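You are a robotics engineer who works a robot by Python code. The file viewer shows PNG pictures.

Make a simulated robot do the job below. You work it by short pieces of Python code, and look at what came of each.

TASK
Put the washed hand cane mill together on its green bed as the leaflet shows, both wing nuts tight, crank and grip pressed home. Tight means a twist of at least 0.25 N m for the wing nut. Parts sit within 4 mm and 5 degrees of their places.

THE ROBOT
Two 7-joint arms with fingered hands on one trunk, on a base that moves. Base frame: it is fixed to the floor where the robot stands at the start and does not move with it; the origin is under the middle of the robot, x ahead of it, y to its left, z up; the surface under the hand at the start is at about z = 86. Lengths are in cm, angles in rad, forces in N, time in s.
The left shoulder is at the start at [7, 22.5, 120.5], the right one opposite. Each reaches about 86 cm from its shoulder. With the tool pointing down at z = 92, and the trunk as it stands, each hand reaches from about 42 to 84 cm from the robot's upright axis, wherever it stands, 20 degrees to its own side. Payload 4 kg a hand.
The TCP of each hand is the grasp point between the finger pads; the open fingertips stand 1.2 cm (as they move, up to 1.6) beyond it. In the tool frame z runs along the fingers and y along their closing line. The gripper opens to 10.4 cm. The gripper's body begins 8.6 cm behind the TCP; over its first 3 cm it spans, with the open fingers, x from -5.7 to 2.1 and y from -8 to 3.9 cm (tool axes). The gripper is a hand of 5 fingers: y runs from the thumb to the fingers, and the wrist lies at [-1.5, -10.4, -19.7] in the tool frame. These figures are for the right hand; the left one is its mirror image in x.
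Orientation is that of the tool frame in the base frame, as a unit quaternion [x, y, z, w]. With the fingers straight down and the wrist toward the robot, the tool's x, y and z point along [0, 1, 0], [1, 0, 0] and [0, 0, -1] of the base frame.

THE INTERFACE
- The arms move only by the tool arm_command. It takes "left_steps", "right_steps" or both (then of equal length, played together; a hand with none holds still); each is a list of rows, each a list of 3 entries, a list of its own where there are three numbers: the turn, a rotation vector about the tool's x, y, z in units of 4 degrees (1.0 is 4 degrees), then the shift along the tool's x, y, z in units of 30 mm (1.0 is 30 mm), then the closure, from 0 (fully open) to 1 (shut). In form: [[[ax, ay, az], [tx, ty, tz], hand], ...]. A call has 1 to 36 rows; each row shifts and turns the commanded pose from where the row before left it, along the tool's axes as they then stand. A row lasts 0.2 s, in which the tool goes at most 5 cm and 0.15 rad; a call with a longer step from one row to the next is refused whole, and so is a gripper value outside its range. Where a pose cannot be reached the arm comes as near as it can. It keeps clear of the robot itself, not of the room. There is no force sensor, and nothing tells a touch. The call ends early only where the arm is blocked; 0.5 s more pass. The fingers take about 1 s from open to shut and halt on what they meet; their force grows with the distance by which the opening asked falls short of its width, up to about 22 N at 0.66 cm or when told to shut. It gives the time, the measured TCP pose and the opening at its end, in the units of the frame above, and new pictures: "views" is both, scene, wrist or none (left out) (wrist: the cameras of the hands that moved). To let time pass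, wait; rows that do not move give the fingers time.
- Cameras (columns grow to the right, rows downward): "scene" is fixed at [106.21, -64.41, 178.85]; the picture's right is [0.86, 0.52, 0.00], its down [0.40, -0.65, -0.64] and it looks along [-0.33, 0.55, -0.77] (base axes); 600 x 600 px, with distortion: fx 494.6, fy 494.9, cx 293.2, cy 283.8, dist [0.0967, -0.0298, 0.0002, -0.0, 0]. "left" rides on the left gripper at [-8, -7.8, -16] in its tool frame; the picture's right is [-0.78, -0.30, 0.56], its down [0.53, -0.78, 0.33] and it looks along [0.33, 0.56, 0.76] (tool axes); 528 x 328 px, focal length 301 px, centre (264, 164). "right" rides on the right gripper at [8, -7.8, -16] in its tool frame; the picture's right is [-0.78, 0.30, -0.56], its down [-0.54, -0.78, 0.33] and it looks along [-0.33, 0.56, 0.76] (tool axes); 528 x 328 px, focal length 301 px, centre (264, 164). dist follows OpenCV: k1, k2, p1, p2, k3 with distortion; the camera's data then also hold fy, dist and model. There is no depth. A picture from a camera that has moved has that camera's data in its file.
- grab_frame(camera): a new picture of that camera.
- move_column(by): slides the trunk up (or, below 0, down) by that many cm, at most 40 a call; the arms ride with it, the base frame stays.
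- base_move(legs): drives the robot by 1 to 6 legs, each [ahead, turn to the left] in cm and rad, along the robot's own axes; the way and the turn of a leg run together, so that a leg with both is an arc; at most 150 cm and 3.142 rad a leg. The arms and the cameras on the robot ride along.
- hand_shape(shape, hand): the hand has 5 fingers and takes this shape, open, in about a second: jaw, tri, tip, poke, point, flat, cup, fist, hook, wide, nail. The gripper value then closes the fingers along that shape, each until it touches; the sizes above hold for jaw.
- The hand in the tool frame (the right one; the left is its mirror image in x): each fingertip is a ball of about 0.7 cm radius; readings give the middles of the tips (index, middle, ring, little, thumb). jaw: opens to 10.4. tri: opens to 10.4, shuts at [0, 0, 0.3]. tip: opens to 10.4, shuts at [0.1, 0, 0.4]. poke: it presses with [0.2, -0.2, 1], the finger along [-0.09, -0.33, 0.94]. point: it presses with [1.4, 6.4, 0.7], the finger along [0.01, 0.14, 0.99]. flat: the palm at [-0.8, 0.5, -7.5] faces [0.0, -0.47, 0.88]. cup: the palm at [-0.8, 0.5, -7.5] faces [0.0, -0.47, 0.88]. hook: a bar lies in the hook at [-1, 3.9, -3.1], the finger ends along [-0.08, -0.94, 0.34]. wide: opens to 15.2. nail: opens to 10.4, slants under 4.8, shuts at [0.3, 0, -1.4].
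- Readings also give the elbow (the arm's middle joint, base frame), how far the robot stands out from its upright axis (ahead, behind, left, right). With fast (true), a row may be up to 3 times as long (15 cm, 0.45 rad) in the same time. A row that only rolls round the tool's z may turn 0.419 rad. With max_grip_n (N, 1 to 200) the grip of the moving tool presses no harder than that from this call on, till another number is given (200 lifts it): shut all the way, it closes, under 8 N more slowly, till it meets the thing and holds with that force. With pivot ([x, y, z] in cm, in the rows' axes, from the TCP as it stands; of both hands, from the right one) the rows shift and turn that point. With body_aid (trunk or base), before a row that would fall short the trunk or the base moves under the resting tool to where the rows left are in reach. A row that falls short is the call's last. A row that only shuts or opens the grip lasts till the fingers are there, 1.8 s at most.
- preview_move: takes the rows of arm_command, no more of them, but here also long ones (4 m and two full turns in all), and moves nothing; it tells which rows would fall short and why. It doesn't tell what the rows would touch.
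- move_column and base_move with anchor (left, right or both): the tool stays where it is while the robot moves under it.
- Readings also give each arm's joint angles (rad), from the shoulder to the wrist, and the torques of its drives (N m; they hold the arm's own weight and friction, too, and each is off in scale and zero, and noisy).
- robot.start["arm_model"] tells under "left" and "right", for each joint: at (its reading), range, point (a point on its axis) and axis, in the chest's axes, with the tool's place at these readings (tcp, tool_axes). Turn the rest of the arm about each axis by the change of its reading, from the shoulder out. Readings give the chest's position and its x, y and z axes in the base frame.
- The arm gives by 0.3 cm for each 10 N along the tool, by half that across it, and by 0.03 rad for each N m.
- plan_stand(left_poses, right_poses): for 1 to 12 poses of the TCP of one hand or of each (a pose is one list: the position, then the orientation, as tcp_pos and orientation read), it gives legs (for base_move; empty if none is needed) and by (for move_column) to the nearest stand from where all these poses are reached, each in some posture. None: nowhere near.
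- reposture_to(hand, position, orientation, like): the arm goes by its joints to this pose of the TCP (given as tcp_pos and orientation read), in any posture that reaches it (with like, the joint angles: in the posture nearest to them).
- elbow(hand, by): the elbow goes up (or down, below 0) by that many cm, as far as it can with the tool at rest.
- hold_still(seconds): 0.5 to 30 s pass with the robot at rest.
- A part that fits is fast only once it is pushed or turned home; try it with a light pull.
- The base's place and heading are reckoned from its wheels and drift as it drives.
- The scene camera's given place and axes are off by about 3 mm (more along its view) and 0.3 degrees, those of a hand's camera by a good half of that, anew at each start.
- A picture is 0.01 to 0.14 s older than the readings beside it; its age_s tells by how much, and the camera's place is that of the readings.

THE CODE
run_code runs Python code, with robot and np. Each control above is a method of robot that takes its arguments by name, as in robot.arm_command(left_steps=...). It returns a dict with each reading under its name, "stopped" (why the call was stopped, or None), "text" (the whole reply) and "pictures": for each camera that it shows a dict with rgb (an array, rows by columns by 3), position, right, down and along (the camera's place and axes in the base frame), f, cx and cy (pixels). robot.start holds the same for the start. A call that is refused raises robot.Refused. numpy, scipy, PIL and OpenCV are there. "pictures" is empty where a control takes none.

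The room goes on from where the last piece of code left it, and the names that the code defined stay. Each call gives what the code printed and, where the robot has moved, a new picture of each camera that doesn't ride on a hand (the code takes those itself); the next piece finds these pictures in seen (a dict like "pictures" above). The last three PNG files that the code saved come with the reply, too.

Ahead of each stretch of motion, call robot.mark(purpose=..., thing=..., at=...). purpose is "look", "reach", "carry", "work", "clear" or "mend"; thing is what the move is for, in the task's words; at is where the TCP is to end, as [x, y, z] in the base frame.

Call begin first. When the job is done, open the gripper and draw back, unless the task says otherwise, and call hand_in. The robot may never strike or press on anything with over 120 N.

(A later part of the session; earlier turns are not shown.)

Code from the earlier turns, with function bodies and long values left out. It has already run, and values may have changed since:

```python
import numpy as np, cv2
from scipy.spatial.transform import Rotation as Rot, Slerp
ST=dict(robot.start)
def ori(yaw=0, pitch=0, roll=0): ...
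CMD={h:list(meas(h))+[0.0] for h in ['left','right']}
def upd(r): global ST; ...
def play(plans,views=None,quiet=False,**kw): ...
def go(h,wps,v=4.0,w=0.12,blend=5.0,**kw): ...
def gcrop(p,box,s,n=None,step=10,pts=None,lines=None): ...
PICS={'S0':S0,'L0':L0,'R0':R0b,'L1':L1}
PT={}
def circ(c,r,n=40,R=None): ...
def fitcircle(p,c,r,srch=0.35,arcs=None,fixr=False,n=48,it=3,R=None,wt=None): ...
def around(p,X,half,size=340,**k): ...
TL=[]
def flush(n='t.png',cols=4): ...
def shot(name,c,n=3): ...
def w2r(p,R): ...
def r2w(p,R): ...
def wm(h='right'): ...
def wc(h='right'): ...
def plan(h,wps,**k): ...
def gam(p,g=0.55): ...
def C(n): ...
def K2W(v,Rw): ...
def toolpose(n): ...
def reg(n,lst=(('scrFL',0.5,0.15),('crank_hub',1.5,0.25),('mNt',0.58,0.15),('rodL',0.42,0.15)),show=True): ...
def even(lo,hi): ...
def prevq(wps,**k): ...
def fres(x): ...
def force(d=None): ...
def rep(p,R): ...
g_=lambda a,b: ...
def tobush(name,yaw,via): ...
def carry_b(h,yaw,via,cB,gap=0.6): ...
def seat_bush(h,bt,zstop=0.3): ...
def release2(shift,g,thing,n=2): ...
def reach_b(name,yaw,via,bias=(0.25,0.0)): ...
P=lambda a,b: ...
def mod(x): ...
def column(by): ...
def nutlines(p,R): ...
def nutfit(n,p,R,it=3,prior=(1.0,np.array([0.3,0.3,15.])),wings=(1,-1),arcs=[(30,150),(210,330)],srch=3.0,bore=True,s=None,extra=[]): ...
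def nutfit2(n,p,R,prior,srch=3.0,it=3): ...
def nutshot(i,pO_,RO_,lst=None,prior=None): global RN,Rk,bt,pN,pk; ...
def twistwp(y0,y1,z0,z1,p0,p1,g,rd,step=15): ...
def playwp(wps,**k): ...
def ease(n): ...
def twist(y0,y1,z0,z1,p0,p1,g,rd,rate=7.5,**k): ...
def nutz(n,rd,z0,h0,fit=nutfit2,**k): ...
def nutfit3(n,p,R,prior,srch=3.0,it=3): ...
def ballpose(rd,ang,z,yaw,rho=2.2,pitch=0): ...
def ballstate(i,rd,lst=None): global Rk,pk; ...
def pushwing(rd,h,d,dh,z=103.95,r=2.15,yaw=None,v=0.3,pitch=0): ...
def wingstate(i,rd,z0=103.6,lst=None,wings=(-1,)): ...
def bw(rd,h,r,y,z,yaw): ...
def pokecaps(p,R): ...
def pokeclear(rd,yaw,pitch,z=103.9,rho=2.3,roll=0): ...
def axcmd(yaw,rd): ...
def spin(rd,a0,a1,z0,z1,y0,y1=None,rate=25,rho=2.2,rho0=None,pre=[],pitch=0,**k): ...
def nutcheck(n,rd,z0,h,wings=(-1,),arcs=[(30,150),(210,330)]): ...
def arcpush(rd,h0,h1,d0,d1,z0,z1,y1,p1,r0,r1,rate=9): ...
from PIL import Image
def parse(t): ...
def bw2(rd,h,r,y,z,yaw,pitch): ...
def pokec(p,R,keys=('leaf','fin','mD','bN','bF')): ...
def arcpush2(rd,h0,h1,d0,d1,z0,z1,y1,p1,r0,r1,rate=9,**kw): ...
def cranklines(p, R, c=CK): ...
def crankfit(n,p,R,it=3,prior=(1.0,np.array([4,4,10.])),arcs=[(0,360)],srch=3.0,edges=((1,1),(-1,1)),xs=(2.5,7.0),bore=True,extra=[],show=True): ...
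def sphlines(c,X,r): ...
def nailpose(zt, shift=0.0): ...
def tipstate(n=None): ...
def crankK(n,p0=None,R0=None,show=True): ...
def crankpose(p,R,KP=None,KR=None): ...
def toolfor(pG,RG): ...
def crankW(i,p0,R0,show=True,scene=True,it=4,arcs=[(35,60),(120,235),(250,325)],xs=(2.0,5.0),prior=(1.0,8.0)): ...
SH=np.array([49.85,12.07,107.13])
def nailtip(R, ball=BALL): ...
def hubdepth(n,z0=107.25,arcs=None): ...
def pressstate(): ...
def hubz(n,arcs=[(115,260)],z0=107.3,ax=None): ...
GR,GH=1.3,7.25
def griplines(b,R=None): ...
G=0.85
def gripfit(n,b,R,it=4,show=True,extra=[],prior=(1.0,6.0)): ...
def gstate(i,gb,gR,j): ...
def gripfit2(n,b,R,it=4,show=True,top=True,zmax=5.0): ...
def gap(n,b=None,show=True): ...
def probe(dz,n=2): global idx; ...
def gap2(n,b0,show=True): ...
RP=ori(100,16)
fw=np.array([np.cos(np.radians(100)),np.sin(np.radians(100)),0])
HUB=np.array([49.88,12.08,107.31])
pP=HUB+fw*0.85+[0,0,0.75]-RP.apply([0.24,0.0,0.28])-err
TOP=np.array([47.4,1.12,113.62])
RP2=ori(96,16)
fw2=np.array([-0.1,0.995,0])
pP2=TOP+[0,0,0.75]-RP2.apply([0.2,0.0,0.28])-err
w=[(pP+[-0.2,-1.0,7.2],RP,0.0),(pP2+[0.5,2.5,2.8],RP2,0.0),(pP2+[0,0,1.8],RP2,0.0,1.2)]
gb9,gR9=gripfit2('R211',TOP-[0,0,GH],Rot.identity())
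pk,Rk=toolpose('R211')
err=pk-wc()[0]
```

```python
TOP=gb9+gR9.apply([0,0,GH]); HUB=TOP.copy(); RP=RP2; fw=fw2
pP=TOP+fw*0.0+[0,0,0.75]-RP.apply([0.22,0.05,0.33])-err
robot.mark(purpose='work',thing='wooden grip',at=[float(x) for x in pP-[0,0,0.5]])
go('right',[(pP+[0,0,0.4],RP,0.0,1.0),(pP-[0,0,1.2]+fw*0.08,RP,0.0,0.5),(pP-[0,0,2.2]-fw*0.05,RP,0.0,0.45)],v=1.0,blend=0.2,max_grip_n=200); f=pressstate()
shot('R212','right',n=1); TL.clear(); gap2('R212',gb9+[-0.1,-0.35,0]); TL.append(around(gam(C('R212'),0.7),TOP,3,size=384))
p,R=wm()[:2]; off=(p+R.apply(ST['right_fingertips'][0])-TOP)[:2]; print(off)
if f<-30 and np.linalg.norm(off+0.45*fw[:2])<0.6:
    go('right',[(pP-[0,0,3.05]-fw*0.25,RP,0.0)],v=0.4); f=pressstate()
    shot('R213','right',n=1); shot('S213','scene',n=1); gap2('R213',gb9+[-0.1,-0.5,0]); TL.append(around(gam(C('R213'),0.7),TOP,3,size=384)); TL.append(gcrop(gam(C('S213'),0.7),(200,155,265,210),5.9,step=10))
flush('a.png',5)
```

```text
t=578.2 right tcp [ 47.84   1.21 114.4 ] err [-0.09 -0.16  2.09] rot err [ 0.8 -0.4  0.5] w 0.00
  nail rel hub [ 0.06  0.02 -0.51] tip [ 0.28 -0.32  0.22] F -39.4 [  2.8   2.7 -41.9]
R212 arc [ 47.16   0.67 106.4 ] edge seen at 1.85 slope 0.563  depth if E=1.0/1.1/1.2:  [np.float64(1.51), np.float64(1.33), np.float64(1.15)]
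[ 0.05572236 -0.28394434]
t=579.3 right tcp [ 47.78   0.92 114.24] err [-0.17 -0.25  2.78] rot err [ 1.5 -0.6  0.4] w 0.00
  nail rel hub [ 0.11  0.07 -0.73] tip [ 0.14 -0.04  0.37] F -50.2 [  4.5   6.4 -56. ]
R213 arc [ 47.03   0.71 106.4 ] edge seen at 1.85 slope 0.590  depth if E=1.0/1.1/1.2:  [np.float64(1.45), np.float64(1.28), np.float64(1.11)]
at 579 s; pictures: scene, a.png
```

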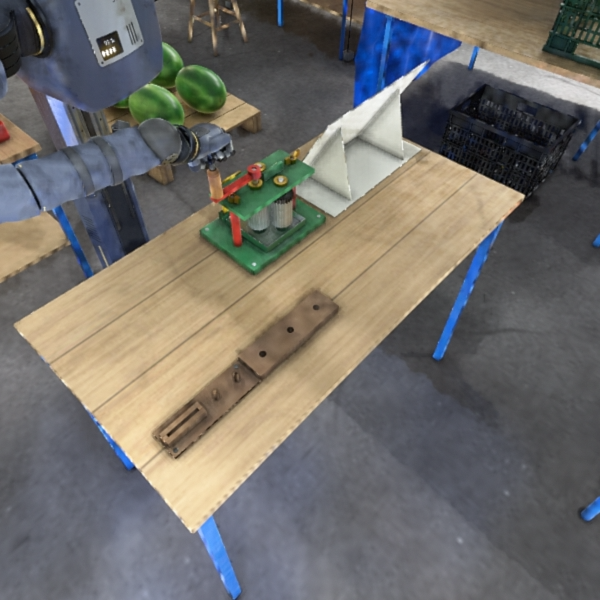

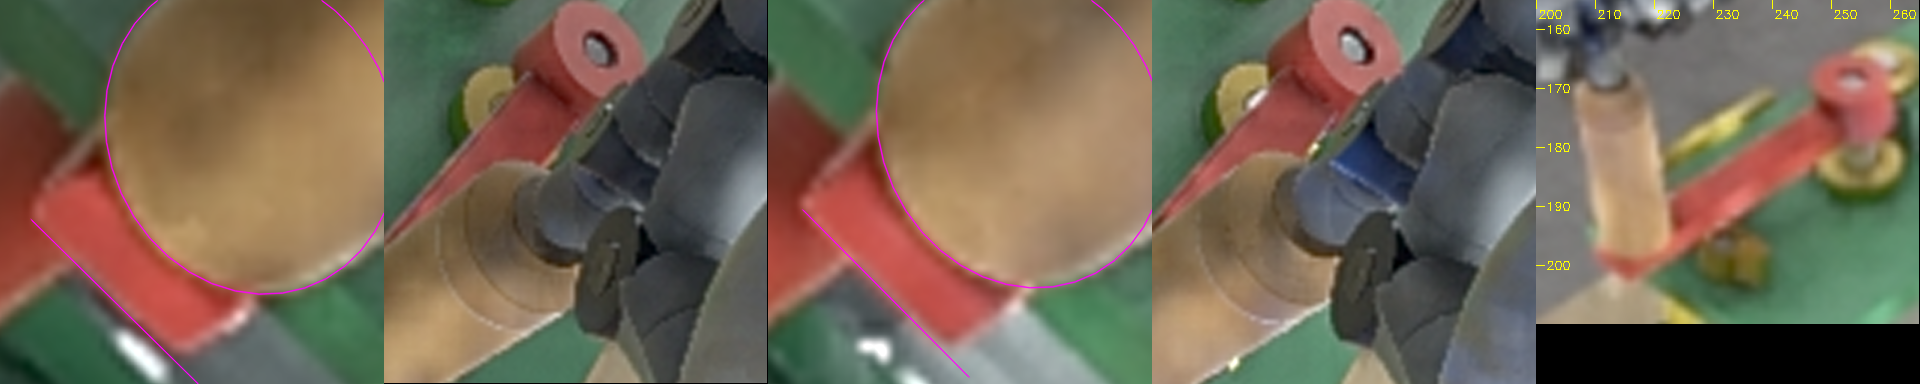

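```python
robot.mark(purpose='clear',thing='wooden grip',at=[float(x) for x in pP+[0,0,2.2]])
go('right',[(pP+[0,0,0.0],RP,0.0,1.0),(pP+[0,0,2.2],RP,0.0,1.5)],v=1.5,blend=0.3)
shot('R214','right'); shot('S214','scene'); reg('R214',lst=(('scrNR',0.5,0.25),('scrNL',0.5,0.25),('mNt',0.58,0.2)),show=False)
gb8,gR8=gripfit2('R214',gb9,gR9); gap2('R214',gb8); hubdepth('R214'); TL.clear()
robot.mark(purpose='reach',thing='wooden grip',at=[float(x) for x in gb8+[0,0,5.6]])
r=robot.hand_shape(shape='tri',hand='right'); upd(r); CMD['right'][2]=0.0
RW=ori(100,1.5); err=np.array([-0.17,-0.3,0.25]); ax=gb8+gR8.apply([0,0,5.5])
pg=np.r_[ax[:2]-K2W(np.array([-0.0,-0.03,0]),RW)[:2],gb8[2]+5.55]-err
go('right',[(pg+[0,0,3.0],RW,0.45,1.5),(pg,RW,0.64,1.0)],v=1.5,blend=1,max_grip_n=200)
shot('R215','right',n=2); c=C('R215')
ct,rt,_,_=fitcircle(c,gb8+gR8.apply([0,0,GH]),0.8,srch=0.3); pk,Rk=toolpose('R215'); print('top in K',Rk.inv().apply(ct-pk).round(2),'r',rt,ST['right_fingertips'])
Image.fromarray(gcrop(c,(170,140,370,328),5,step=20,lines=griplines(ct-[0,0,GH]))).save('b.png')
```

```text
t=581.0 right tcp [ 47.92   1.16 116.88] err [-0.   -0.26  0.17] rot err [-0.2 -0.3  0.5] w 0.00
scrNR R214 [38.24  4.82 88.02] r 0.49 rms 0.008
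scrNL R214 [43.29 28.24 88.06] r 0.43 rms 0.010
mNt R214 [ 47.07  17.31 103.51] r 0.56 rms 0.010
  big L0 gear3_old [-2.  -0.2]
  big R45 mFt [-1.  -0.8]
  big R55 mDt [ 0.7 -0.9]
cost 199.2 n 713 {'scene': [-0.14, 0.07, 0.79, 0.18, -0.2, 0.14], 'left': [0.04, -0.07, -0.06, 0.14, -0.12, -0.03], 'right': [0.01, -0.19, -0.07, -0.06, -0.11, -0.35]} {'B': [-0.14, -0.08, -0.05], 'M': [-0.21, -0.03, -0.0], 'B2': [-0.18, -0.0, -0.1], 'C': [-0.11, -0.04, -0.18], 'M2': [-0.17, -0.03, -0.17]}
pose [ 47.28   1.18 106.45] euler zyx [-2.4  -0.07  0.7 ] sd [0.02 0.04 0.08 0.23 0.16 2.91] rms [0.4, 0.6, 0.7]
R214 arc [ 47.3   1.2 106.4] edge seen at 1.80 slope 0.512  depth if E=1.0/1.1/1.2:  [np.float64(1.56), np.float64(1.37), np.float64(1.17)]
R214 hub [ 49.84  12.11 107.25] r 1.51 shaft [ 49.79  12.04 107.13] r 0.38 hub top over shaft top 0.20 (miss 0.02)
t=584.3 right tcp [ 47.48   1.34 111.8 ] err [-0.12 -0.19  0.05] rot err [0.1 0.1 0.3] w 3.58
top in K [ 0.02 -0.14  1.68] r 0.788065371871099 [[0.92, 2.51, 0.37], [-0.87, 2.49, 0.38], [-2.48, -0.68, -5.48], [-3.55, -0.81, -6.23], [0.05, -2.72, 0.31]]
at 584 s; pictures: scene, b.png
```

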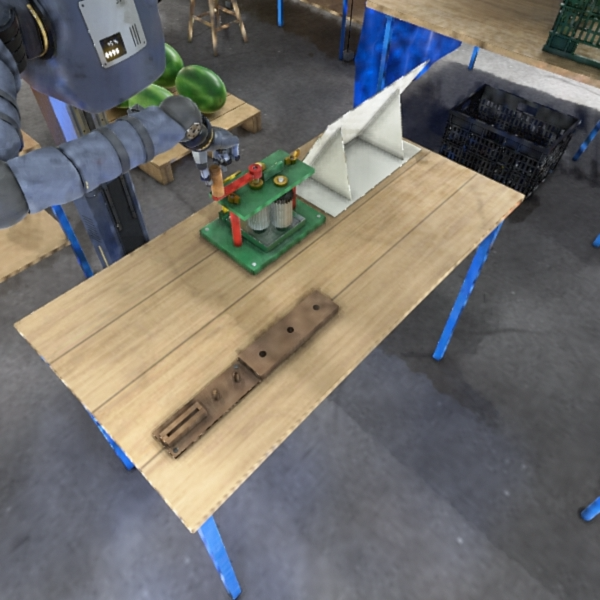

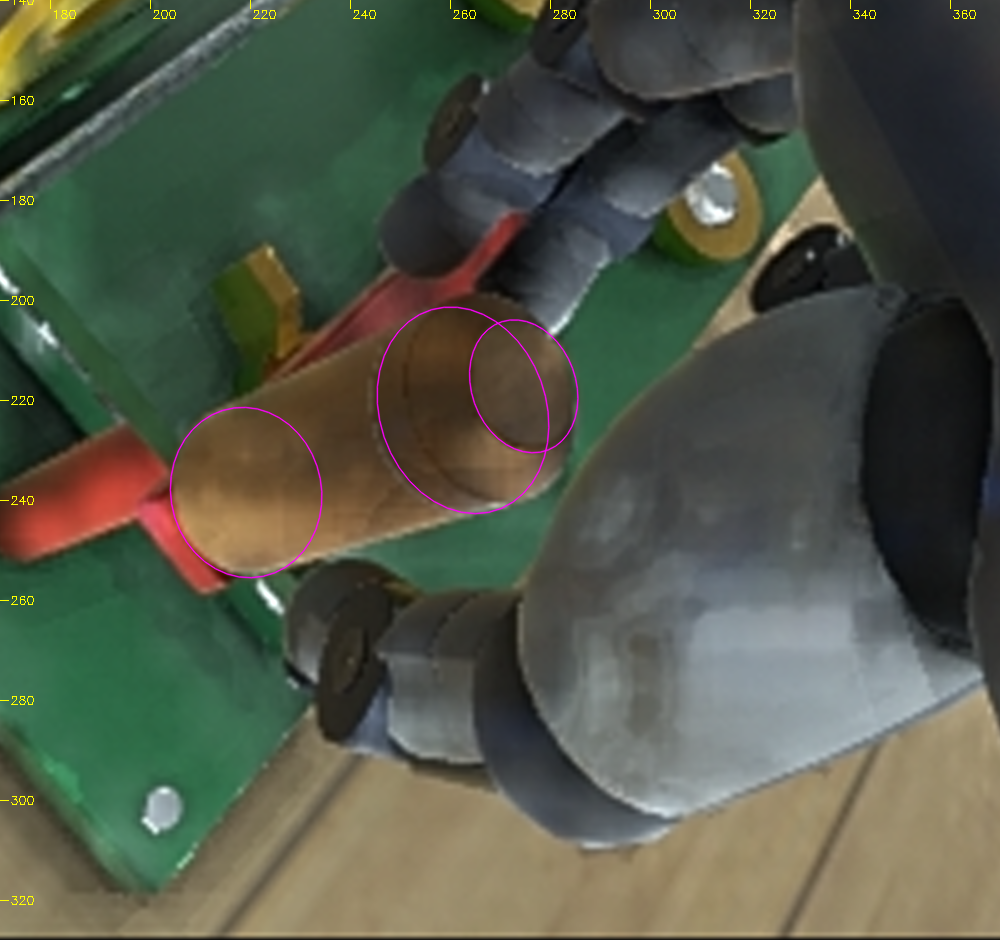

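```python
pc,Rc_=wc(); pc=pc+[0.08,0,0]; z0=pc[2]
playwp([(pc,Rc_,g_) for g_ in (0.72,0.8,G,G,G)],max_grip_n=200); even(1.8,2.6)
idx=216
def probe(dz,n=2):
    global idx
    if dz is not None: play({'right':[tuple(w2r(np.r_[pc[:2],z0+dz],Rc_))+(G,)]*n},quiet=True)
    f=force(); nm='R%d'%idx; shot(nm,'right',n=1); shot('S%d'%idx,'scene',n=1); idx+=1
    print('dz',dz,'tcp z %.2f err %.2f fz %.1f %.1f'%(wm()[0][2],wm()[0][2]-wc()[0][2],f[0],f[1][2])); gap2(nm,gb8); return f
TL.clear(); probe(None)
robot.mark(purpose='work',thing='wooden grip',at=[float(pc[0]),float(pc[1]),float(z0+0.3)])
for dz in (0.12,0.24):
    f=probe(dz)
    if f[1][2]>2.5: break
flush('a.png',5)
```

```text
t=586.6 right tcp [ 47.71   1.18 111.86] err [ 0.03 -0.35  0.11] rot err [0.1 0.1 0.4] w 1.91
even True 1.91 [[0.87, 1.79, 0.44], [-0.77, 1.52, 0.29], [0.01, -1.62, 0.22]]
dz None tcp z 111.86 err 0.11 fz -0.8 -0.9
R216 arc [ 47.1    1.26 106.4 ] edge seen at 1.71 slope 0.425  depth if E=1.0/1.1/1.2:  [np.float64(1.66), np.float64(1.43), np.float64(1.19)]
dz 0.12 tcp z 111.91 err 0.04 fz 1.2 1.2
R217 arc [ 47.12   1.2  106.4 ] edge seen at 1.69 slope 0.425  depth if E=1.0/1.1/1.2:  [np.float64(1.64), np.float64(1.4), np.float64(1.16)]
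dz 0.24 tcp z 112.07 err 0.08 fz 2.5 2.2
R218 arc [ 47.24   1.19 106.4 ] edge seen at 1.70 slope 0.419  depth if E=1.0/1.1/1.2:  [np.float64(1.67), np.float64(1.43), np.float64(1.19)]
at 588 s; pictures: scene, a.png
```

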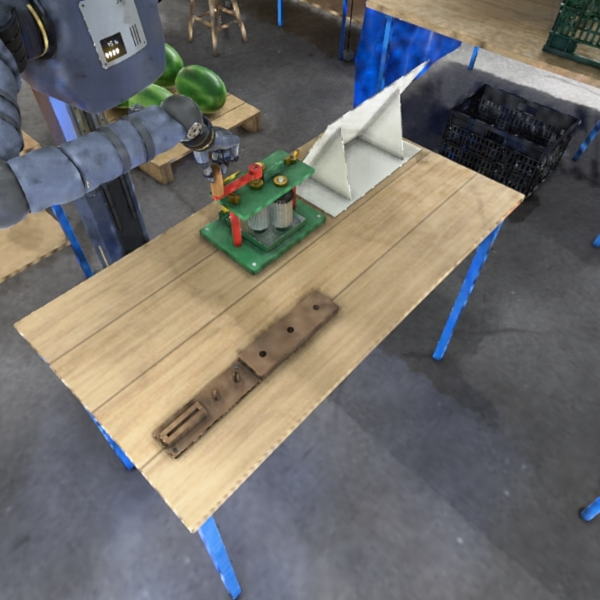

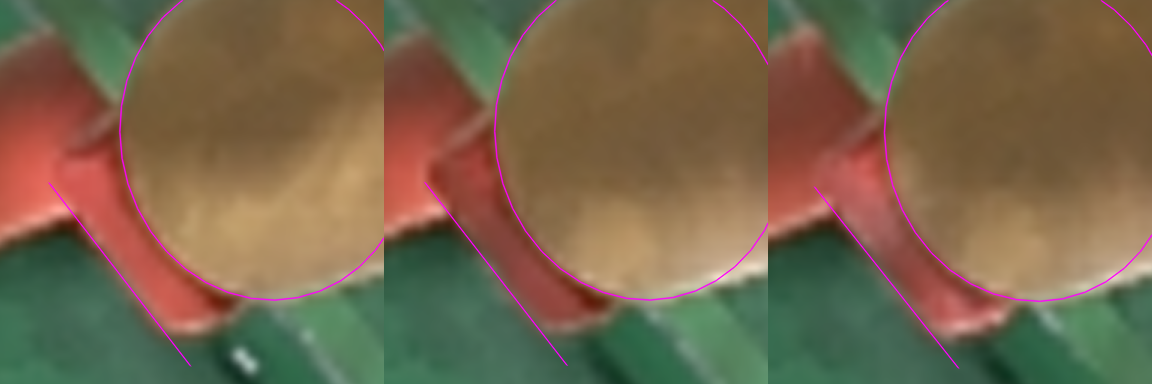

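```python
TL.clear()
for dz in (0.35,0.46,0.57):
    f=probe(dz)
    if f[1][2]>5.5 or f[0]<1.2: break
flush('a.png',5)
```

```text
dz 0.35 tcp z 112.22 err 0.12 fz 3.9 4.6
R219 arc [ 47.28   1.42 106.4 ] edge seen at 1.70 slope 0.422  depth if E=1.0/1.1/1.2:  [np.float64(1.66), np.float64(1.42), np.float64(1.19)]
dz 0.46 tcp z 112.54 err 0.33 fz 1.1 1.8
R220 arc [ 47.1    1.44 106.4 ] edge seen at 1.84 slope 0.416  depth if E=1.0/1.1/1.2:  [np.float64(2.02), np.float64(1.78), np.float64(1.54)]
at 590 s; pictures: scene, a.png
```

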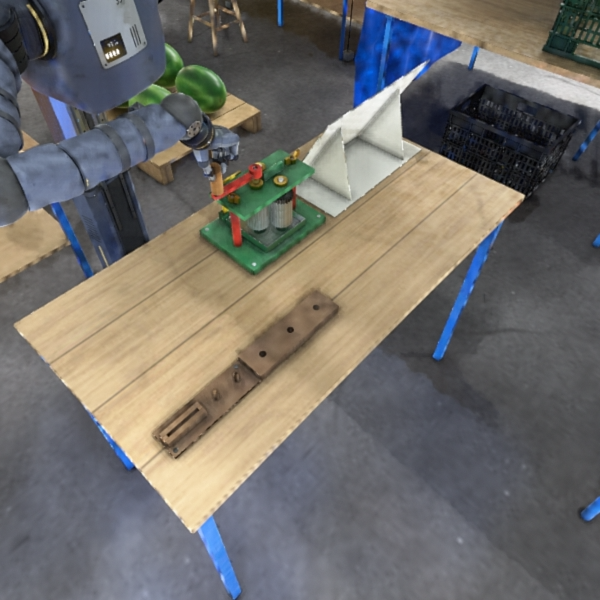

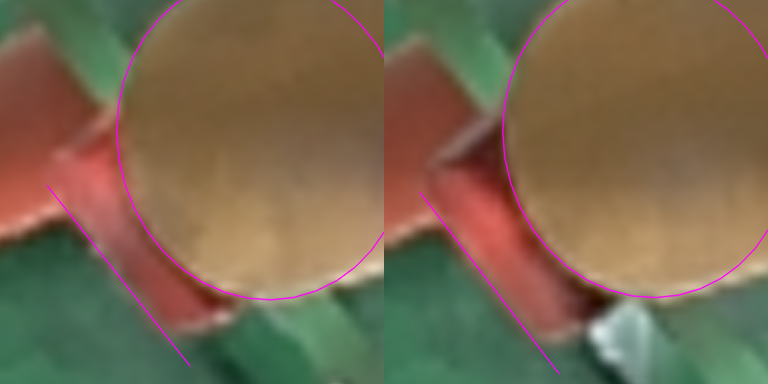

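```python
pc,Rc_=wc()
robot.mark(purpose='mend',thing='wooden grip',at=[float(x) for x in pc-[0,0,0.6]])
go('right',[(pc+[0.17,-0.03,-0.7],Rc_,G)],v=0.45); print(force()[:2]); pc,Rc_=wc()
RP=ori(100,16); fw=np.array([np.cos(np.radians(100)),np.sin(np.radians(100)),0]); HUB=np.array([49.87,12.08,107.31]); err=np.array([-0.22,-0.3,0.22])
pP=HUB+fw*0.75+[0,0,0.75]-RP.apply([0.24,0.0,0.28])-err
wps=[(pc+[0,0,3.8],Rc_,0.62,1.6),(pc+[0.7,3.0,4.6],ori(100,8),0.62,2.0)]
w2=[(pP+[-0.3,-1.5,5.5],RP,0.0),(pP+[0,0,1.6],RP,0.0)]
print(prevq(wps+w2))
robot.mark(purpose='clear',thing='wooden grip',at=[float(x) for x in wps[-1][0]])
playwp([(pc,Rc_,0.74),(pc,Rc_,0.62),(pc+[0,0,0.1],Rc_,0.62)],quiet=True)
go('right',wps,v=2.0,blend=1.0)
r=robot.hand_shape(shape='poke',hand='right'); upd(r); CMD['right'][2]=0.0
robot.mark(purpose='mend',thing='crank',at=[float(x) for x in pP])
go('right',w2,v=2.5,blend=2)
shot('R221','right',n=2); shot('S221','scene'); print(ST['right_fingertips'][0])
reg('R221',lst=(('scrNL',0.5,0.25),('mNt',0.58,0.2)),show=False); hubdepth('R221'); TL.append(gcrop(gam(C('S221'),0.7),(200,155,265,210),9.8,step=10)); flush('a.png')
pk,Rk=toolpose('R221'); err2=pk-wc()[0]; print('err',err2.round(2))
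```

```text
t=591.1 right tcp [ 47.81   1.26 111.97] err [-0.04 -0.24  0.46] rot err [ 0.2 -0.   0.5] w 1.99
(-2.7, array([ 1.5,  2.1, -5.1]))
ok
t=594.3 right tcp [ 48.55   4.13 116.38] err [ 0.01 -0.38  0.27] rot err [-0.1  0.3  0.3] w 4.03
t=597.8 right tcp [ 50.21  13.16 109.71] err [-0.15 -0.06  0.  ] rot err [-0.1 -0.1  0.6] w 0.00
[0.22, 0.09, 0.34]
scrNL R221 [43.31 28.27 88.06] r 0.47 rms 0.014
mNt R221 [ 47.08  17.49 103.5 ] r 0.53 rms 0.010
  big L0 gear3_old [-2.  -0.2]
  big R45 mFt [-1.  -0.8]
  big R55 mDt [ 0.7 -0.9]
cost 200.4 n 717 {'scene': [-0.14, 0.07, 0.79, 0.18, -0.2, 0.14], 'left': [0.04, -0.07, -0.06, 0.14, -0.12, -0.03], 'right': [0.02, -0.19, -0.07, -0.07, -0.1, -0.35]} {'B': [-0.14, -0.08, -0.05], 'M': [-0.21, -0.03, 0.0], 'B2': [-0.18, 0.0, -0.1], 'C': [-0.11, -0.04, -0.18], 'M2': [-0.17, -0.03, -0.17]}
R221 hub [ 49.83  12.03 107.25] r 1.51 shaft [ 49.79  11.94 107.13] r 0.39 hub top over shaft top 0.24 (miss 0.00)
err [-0.3  -0.12  0.09]
at 598 s; pictures: scene, a.png
```

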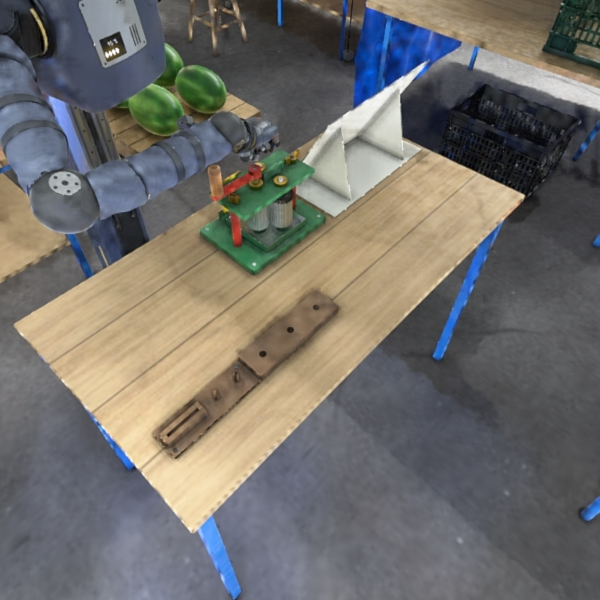

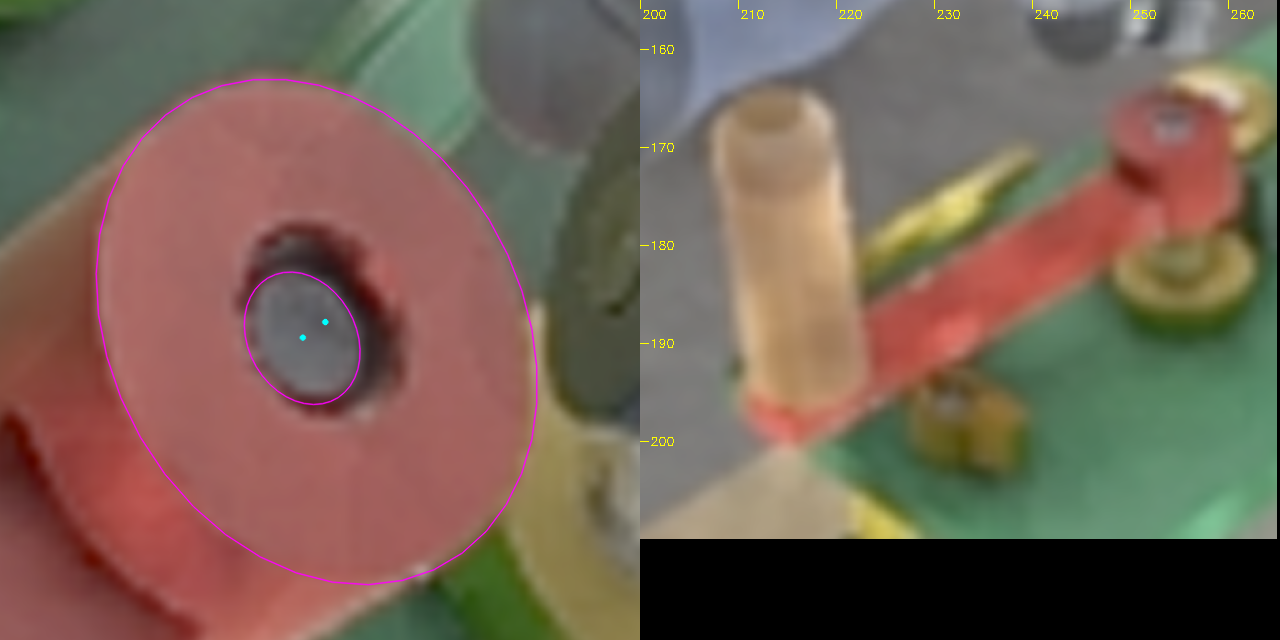

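```python
pP=HUB+fw*0.75+[0,0,0.75]-RP.apply([0.24,0.0,0.28])-np.array([-0.27,-0.18,0.15])
robot.mark(purpose='work',thing='crank',at=[float(x) for x in pP-[0,0,0.2]])
go('right',[(pP+[0,0,0.4],RP,0.0,1.0),(pP-[0,0,2.5]+fw*0.05,RP,0.0,0.55)],v=1.0,blend=0.2,max_grip_n=200); f=pressstate()
TOP=np.array([47.25,1.15,113.62]); RP2=ori(96,16); fw2=np.array([-0.1,0.995,0]); err=np.array([-0.15,-0.3,0.18])
pP2=TOP+[0,0,0.75]-RP2.apply([0.2,0.0,0.28])-err
robot.mark(purpose='reach',thing='wooden grip',at=[float(x) for x in pP2])
w=[(pP+[0,0,0.3],RP,0.0,1.1),(pP+[-0.2,-1.0,7.2],RP,0.0),(pP2+[0.5,2.5,2.8],RP2,0.0),(pP2+[0,0,1.6],RP2,0.0,1.2)]
go('right',w,v=2.5,blend=2)
shot('R222','right'); shot('S222','scene'); reg('R222',lst=(('scrNR',0.5,0.25),('scrNL',0.5,0.25),('mNt',0.58,0.2)),show=False)
gb9,gR9=gripfit2('R222',TOP-[0,0,GH],Rot.identity()); TL.clear(); gap2('R222',gb9); hubdepth('R222')
TL.append(around(gam(C('R222'),0.7),gb9+[0,0,3.5],4.5,size=640,lines=griplines(gb9,gR9)))
flush('a.png',3); pk,Rk=toolpose('R222'); err=pk-wc()[0]; print('err',err.round(2),ST['right_fingertips'][0],'heading',np.degrees(np.arctan2(gb9[1]-12.08,gb9[0]-49.85)))
```

```text
t=599.5 right tcp [ 50.3   13.05 108.33] err [-0.1  -0.1   2.65] rot err [ 1.7 -0.4  0.4] w 0.00
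  nail rel hub [ 0.05  1.27 -0.33] tip [0.2  0.04 0.4 ] F -43.8 [  1.7   0.8 -44.6]
t=602.5 right tcp [ 47.78   1.17 116.27] err [-0.01 -0.35  0.21] rot err [ 0.1 -0.   0.5] w 0.00
scrNR R222 [38.27  4.89 88.02] r 0.50 rms 0.006
scrNL R222 [43.36 28.43 88.06] r 0.49 rms 0.016
mNt R222 [ 47.14  17.49 103.5 ] r 0.56 rms 0.016
  big L0 gear3_old [-2.  -0.2]
  big R45 mFt [-1.  -0.8]
  big R55 mDt [ 0.7 -0.9]
cost 201.5 n 723 {'scene': [-0.14, 0.07, 0.79, 0.18, -0.2, 0.14], 'left': [0.04, -0.07, -0.06, 0.14, -0.12, -0.03], 'right': [0.01, -0.19, -0.07, -0.07, -0.1, -0.36]} {'B': [-0.14, -0.08, -0.05], 'M': [-0.21, -0.03, 0.0], 'B2': [-0.18, 0.0, -0.1], 'C': [-0.11, -0.04, -0.18], 'M2': [-0.17, -0.02, -0.17]}
pose [ 47.17   1.07 106.39] euler zyx [-1.66  0.18  0.5 ] sd [0.02 0.04 0.08 0.23 0.16 2.93] rms [0.3, 0.3, 0.6]
R222 arc [ 47.18   1.06 106.4 ] edge seen at 1.82 slope 0.529  depth if E=1.0/1.1/1.2:  [np.float64(1.55), np.float64(1.36), np.float64(1.17)]
R222 hub [ 49.88  12.01 107.25] r 1.54 shaft [ 49.82  11.96 107.13] r 0.36 hub top over shaft top 0.18 (miss 0.03)
err [-0.16 -0.44  0.21] [0.18, 0.11, 0.31] heading -103.65407576534854
at 603 s; pictures: scene, a.png
```

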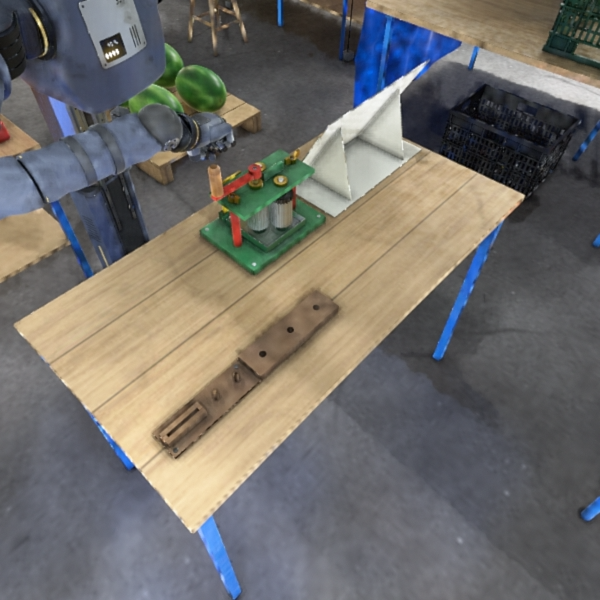

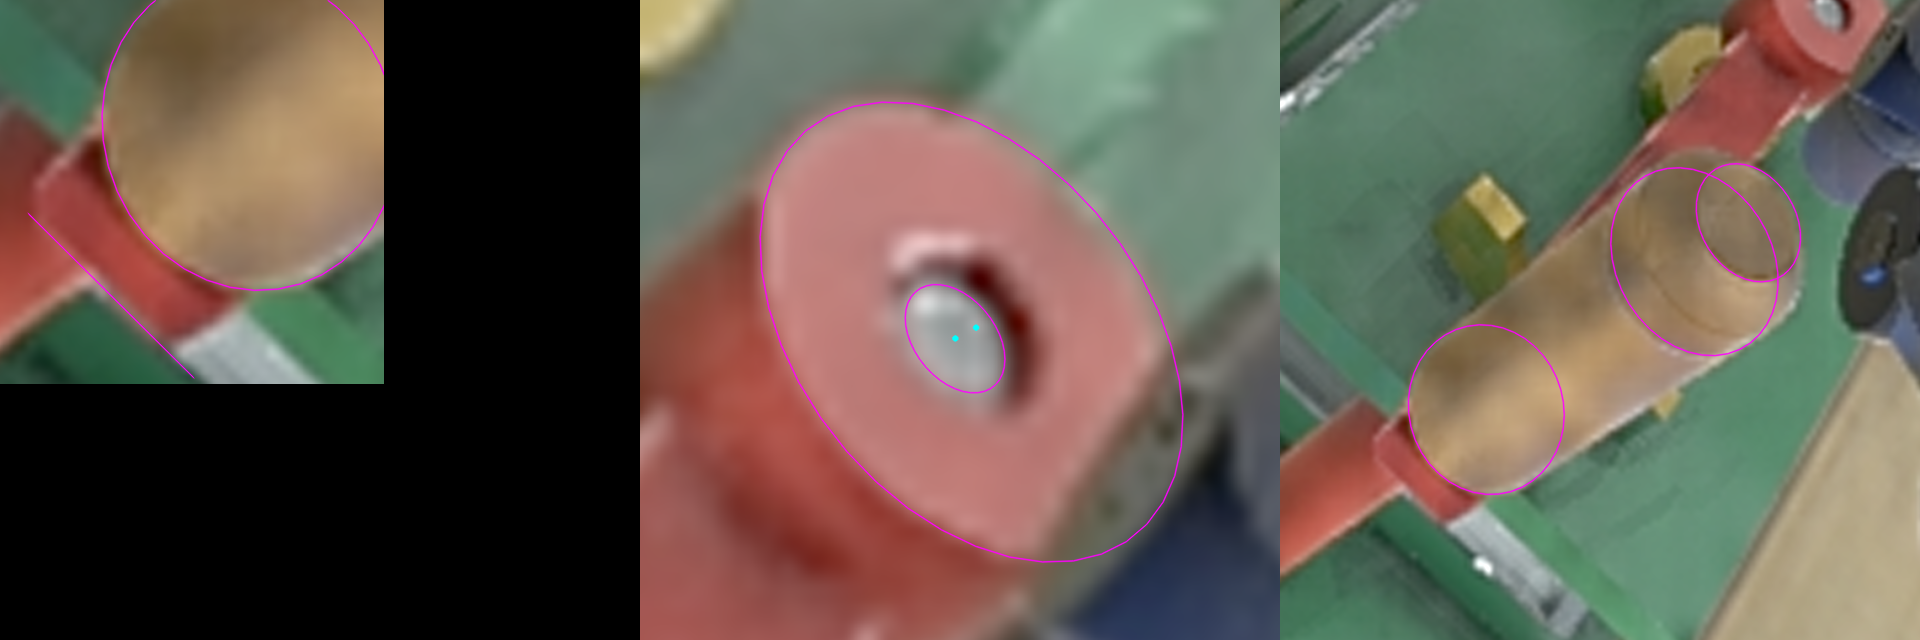

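```python
TOP=gb9+gR9.apply([0,0,GH]); HUB=TOP.copy(); RP=RP2; fw=fw2; tg=np.array([0.977,-0.21,0])*0.33
pP=TOP+[0,0,0.75]-RP.apply([0.22,0.05,0.33])-np.array([-0.16,-0.38,0.2])
robot.mark(purpose='work',thing='wooden grip',at=[float(x) for x in pP+tg-[0,0,0.5]])
go('right',[(pP+[0,0,0.4],RP,0.0,1.0),(pP-[0,0,0.35],RP,0.0,0.4),(pP+tg-[0,0,0.55],RP,0.0,0.25),(pP+tg-[0,0,2.1]-fw*0.05,RP,0.0,0.5),(pP+tg-[0,0,2.9]-fw*0.22,RP,0.0,0.4)],v=1.0,blend=0.15,max_grip_n=200); f=pressstate()
shot('R223','right',n=1); shot('S223','scene',n=1); TL.clear(); gap2('R223',gb9+tg+[-0.1,-0.45,0]); TL.append(around(gam(C('R223'),0.7),TOP,3,size=384)); TL.append(gcrop(gam(C('S223'),0.7),(200,155,265,210),5.9,step=10)); flush('a.png',5)
```

```text
t=605.2 right tcp [ 48.08   0.93 114.32] err [-0.04 -0.18  2.72] rot err [ 1.6 -0.5  0.3] w 0.00
  nail rel hub [ 0.36  0.04 -0.51] tip [ 0.35 -0.09  0.18] F -52.8 [  3.9   1.7 -54.7]
R223 arc [ 47.     0.56 106.4 ] edge seen at 1.83 slope 0.587  depth if E=1.0/1.1/1.2:  [np.float64(1.42), np.float64(1.25), np.float64(1.08)]
at 605 s; pictures: scene, a.png
```

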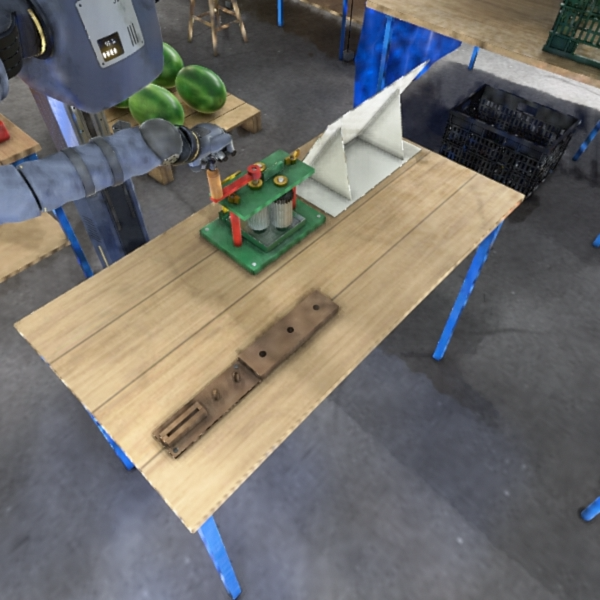

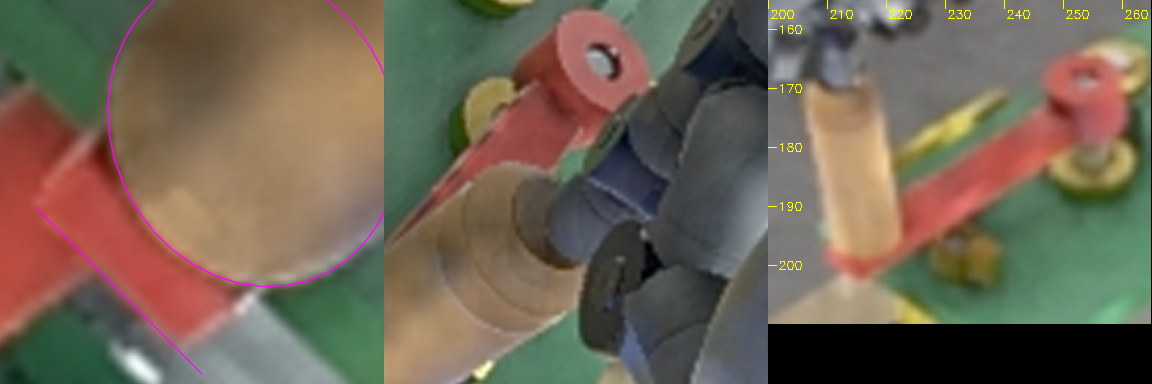

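```python
robot.mark(purpose='clear',thing='wooden grip',at=[float(x) for x in pP+[0,0,3.5]])
go('right',[(pP+tg+[0,0,0.0],RP,0.0,0.9),(pP+tg+[0,0,3.5],RP,0.0,1.8)],v=1.8,blend=0.3)
shot('R224','right'); shot('S224','scene'); reg('R224',lst=(('scrNR',0.5,0.25),('scrNL',0.5,0.25),('mNt',0.58,0.2)),show=False)
gb10,gR10=gripfit2('R224',gb9,gR9); TL.clear(); gap2('R224',gb10); hubdepth('R224'); TL.clear()
print('heading',np.degrees(np.arctan2(gb10[1]-12.08,gb10[0]-49.85)))
hR=Rot.from_euler('z',-17.9,degrees=True); hL=Rot.from_euler('z',-97.4,degrees=True)
Image.fromarray(gcrop(gam(C('R224'),0.8),(30,120,300,328),6,step=20,lines=nutlines(np.r_[PT['rodR'][:2],103.6],hR)+nutlines(np.r_[PT['rodL'][:2],103.6],hL))).save('b.png')
Image.fromarray(gcrop(gam(C('S224'),0.8),(190,140,335,285),7,step=20)).save('c.png')
```

```text
t=607.0 right tcp [ 48.12   1.   118.23] err [ 0.02 -0.33  0.23] rot err [-0.1  0.1  0.6] w 0.00
scrNR R224 [38.22  5.03 88.01] r 0.50 rms 0.008
scrNL R224 [43.34 28.57 88.06] r 0.47 rms 0.011
mNt R224 [ 47.12  17.73 103.5 ] r 0.54 rms 0.010
  big L0 gear3_old [-2.  -0.2]
  big R45 mFt [-1.  -0.8]
  big R55 mDt [ 0.7 -0.9]
cost 203.5 n 729 {'scene': [-0.14, 0.07, 0.79, 0.18, -0.2, 0.14], 'left': [0.04, -0.07, -0.07, 0.14, -0.12, -0.03], 'right': [0.02, -0.19, -0.08, -0.06, -0.1, -0.36]} {'B': [-0.14, -0.08, -0.04], 'M': [-0.21, -0.03, -0.0], 'B2': [-0.18, 0.0, -0.1], 'C': [-0.11, -0.04, -0.18], 'M2': [-0.17, -0.02, -0.17]}
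pose [ 47.25   1.19 106.45] euler zyx [-3.28  0.24  0.32] sd [0.02 0.04 0.09 0.24 0.16 2.95] rms [0.4, 0.2, 0.9]
R224 arc [ 47.28   1.21 106.4 ] edge seen at 1.78 slope 0.488  depth if E=1.0/1.1/1.2:  [np.float64(1.6), np.float64(1.39), np.float64(1.19)]
R224 hub [ 49.86  12.2  107.25] r 1.52 shaft [ 49.85  12.16 107.13] r 0.36 hub top over shaft top 0.16 (miss 0.00)
heading -103.41588601867512
at 607 s; pictures: scene, b.png, c.png
```

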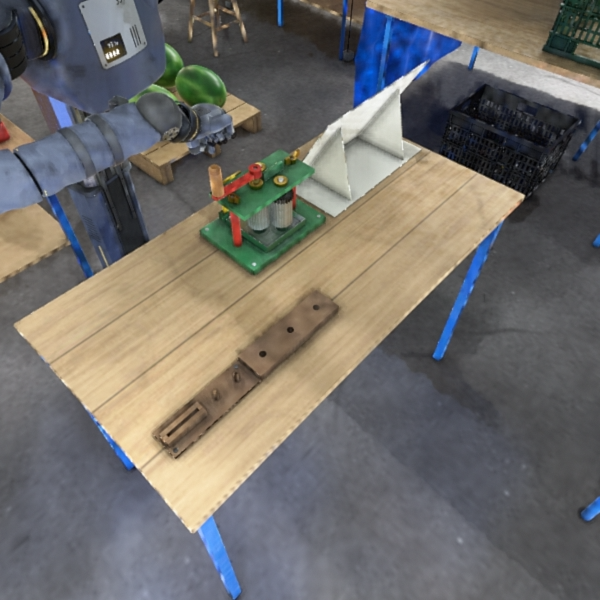

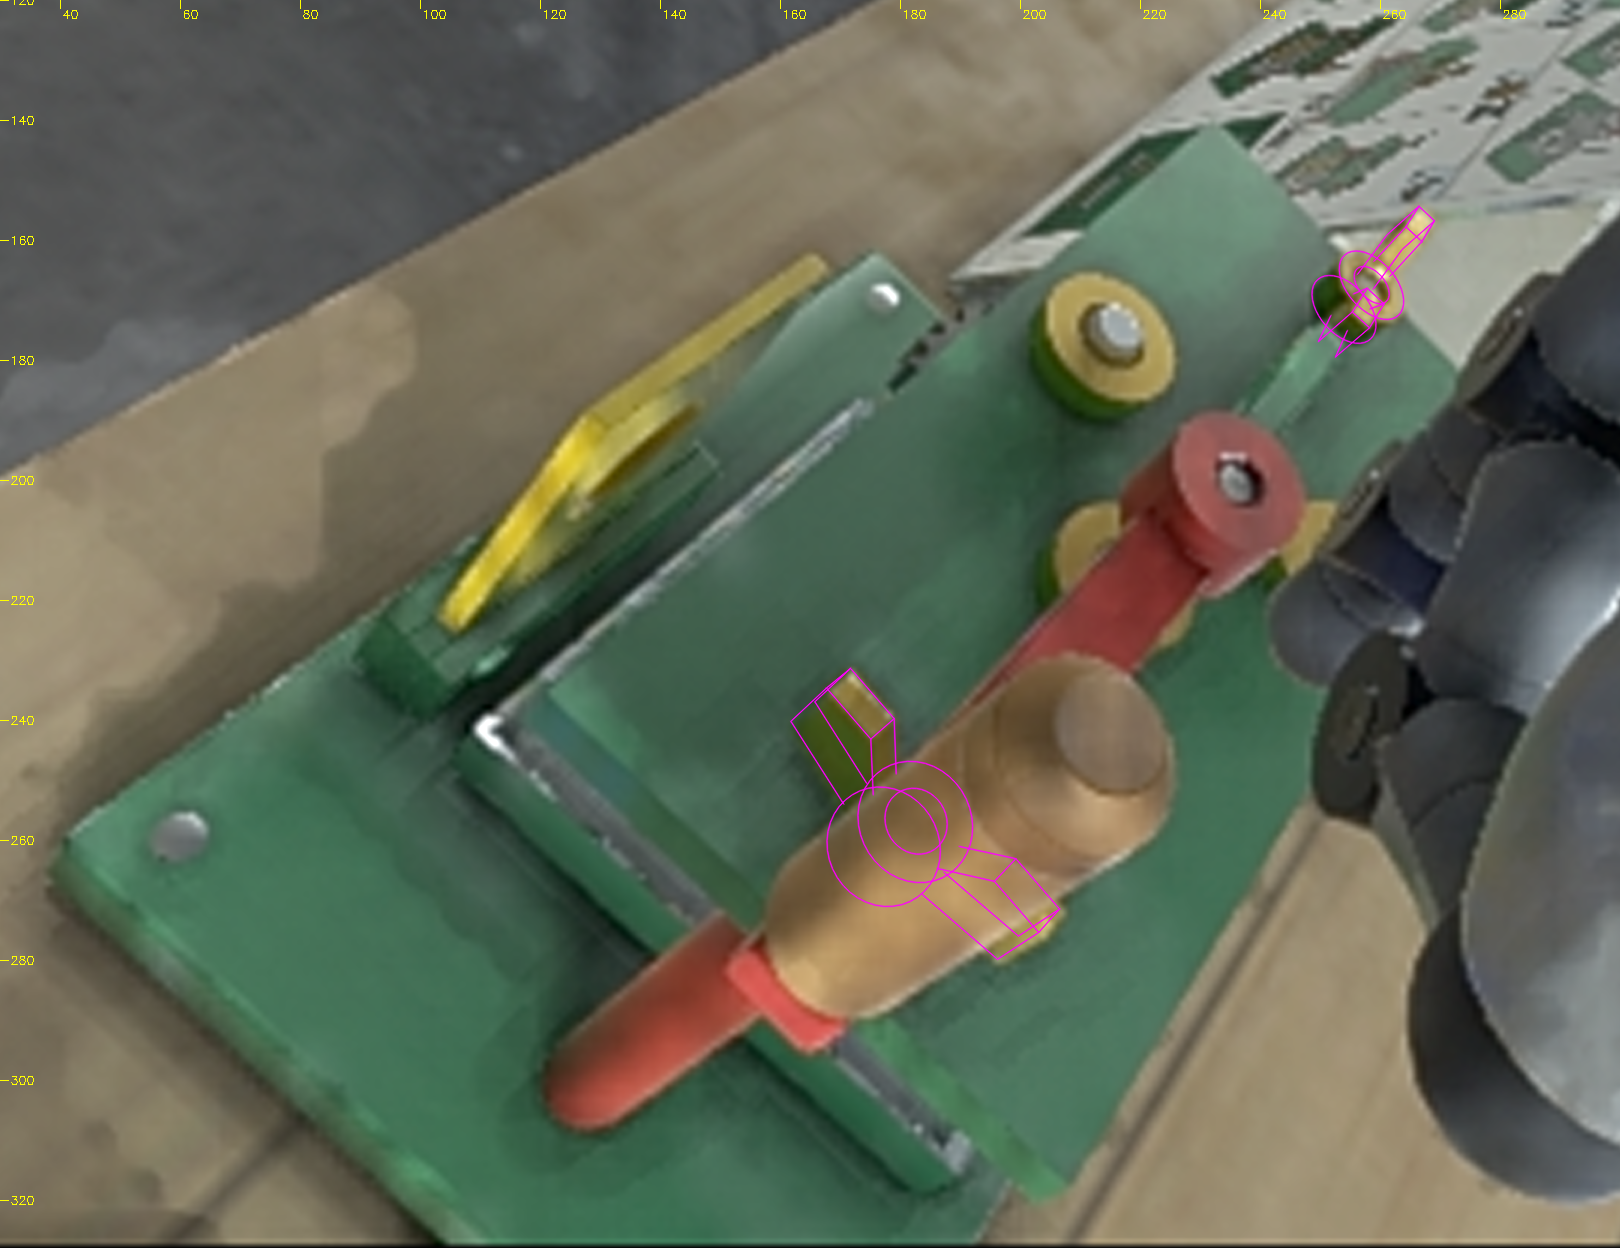

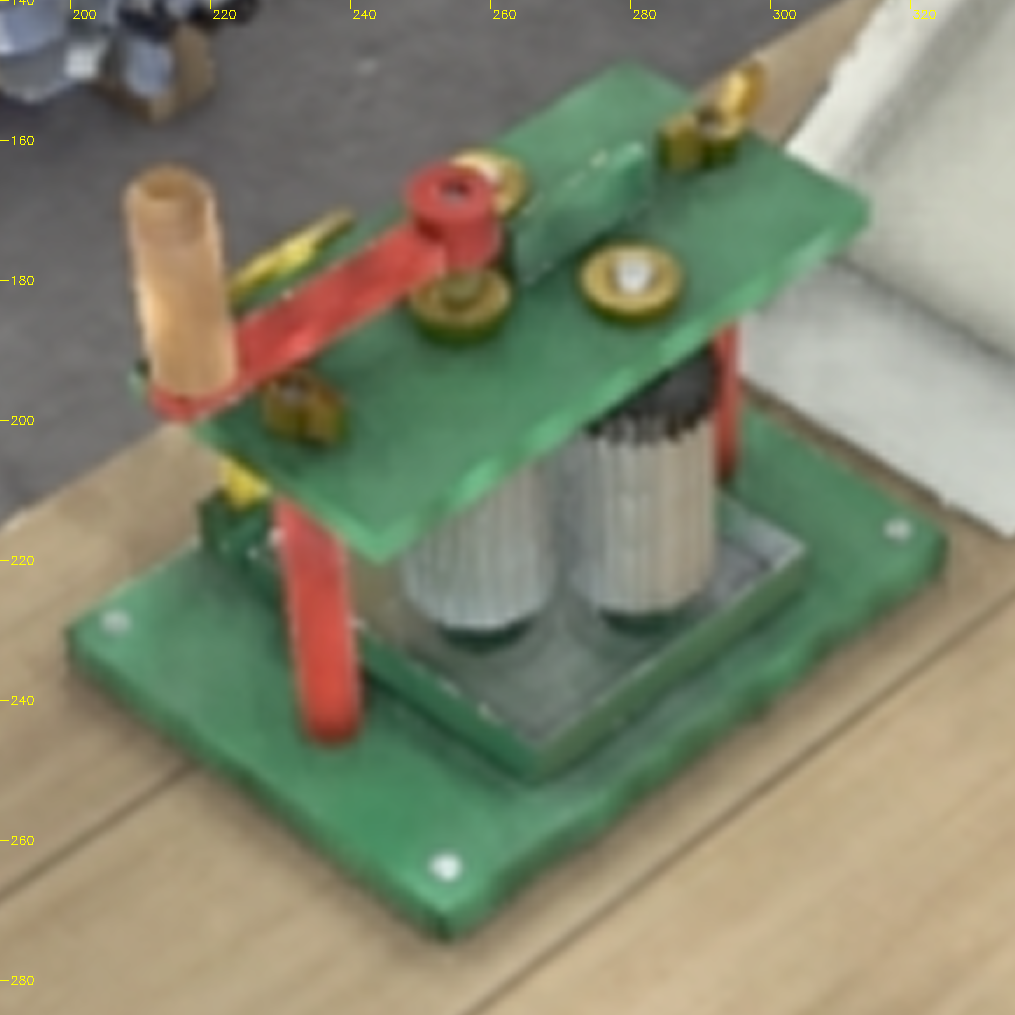

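```python
pc,Rc_=wc()
w=[(pc+[2.5,-3,4],RP,0.0),(np.array([58,-16,124.]),ori(80,10),0.0)]
print(prevq(w))
robot.mark(purpose='clear',thing='hand cane mill',at=[58,-16,124])
go('right',w,v=3.5,w=0.12)
r=robot.hand_shape(shape='jaw',hand='right'); upd(r); CMD['right'][2]=0.0; print(ST['right_grip_width'],ST['left_grip_width'])
shot('S225','scene',n=4); shot('R225','right')
a=PICS['S0']['rgb']; b=PICS['S225']['rgb']
Image.fromarray(np.hstack([cv2.resize(x[40:560,0:560],None,fx=1.7,fy=1.7,interpolation=cv2.INTER_CUBIC) for x in (a,b)])).save('a.png')
TL.clear()
for n in ('S160x','S161','S225'):
    if n in PICS: TL.append(gcrop(gam(C(n),0.8),(195,140,335,280),5.5,step=20,lines=[circ(np.r_[PT[k][:2],103.3],1.65) for k in ('mDt','mNt','mFt')]))
flush('b.png',3)
Image.fromarray(gcrop(gam(C('R225'),0.8),(0,0,528,328),3,step=50)).save('c.png')
```

```text
ok
t=609.5 right tcp [ 58.38 -16.08 124.1 ] err [ 0.15 -0.24  0.1 ] rot err [-0.1  0.1  0.5] w 0.00
9.32 10.35
at 611 s; pictures: scene, a.png, b.png, c.png
```

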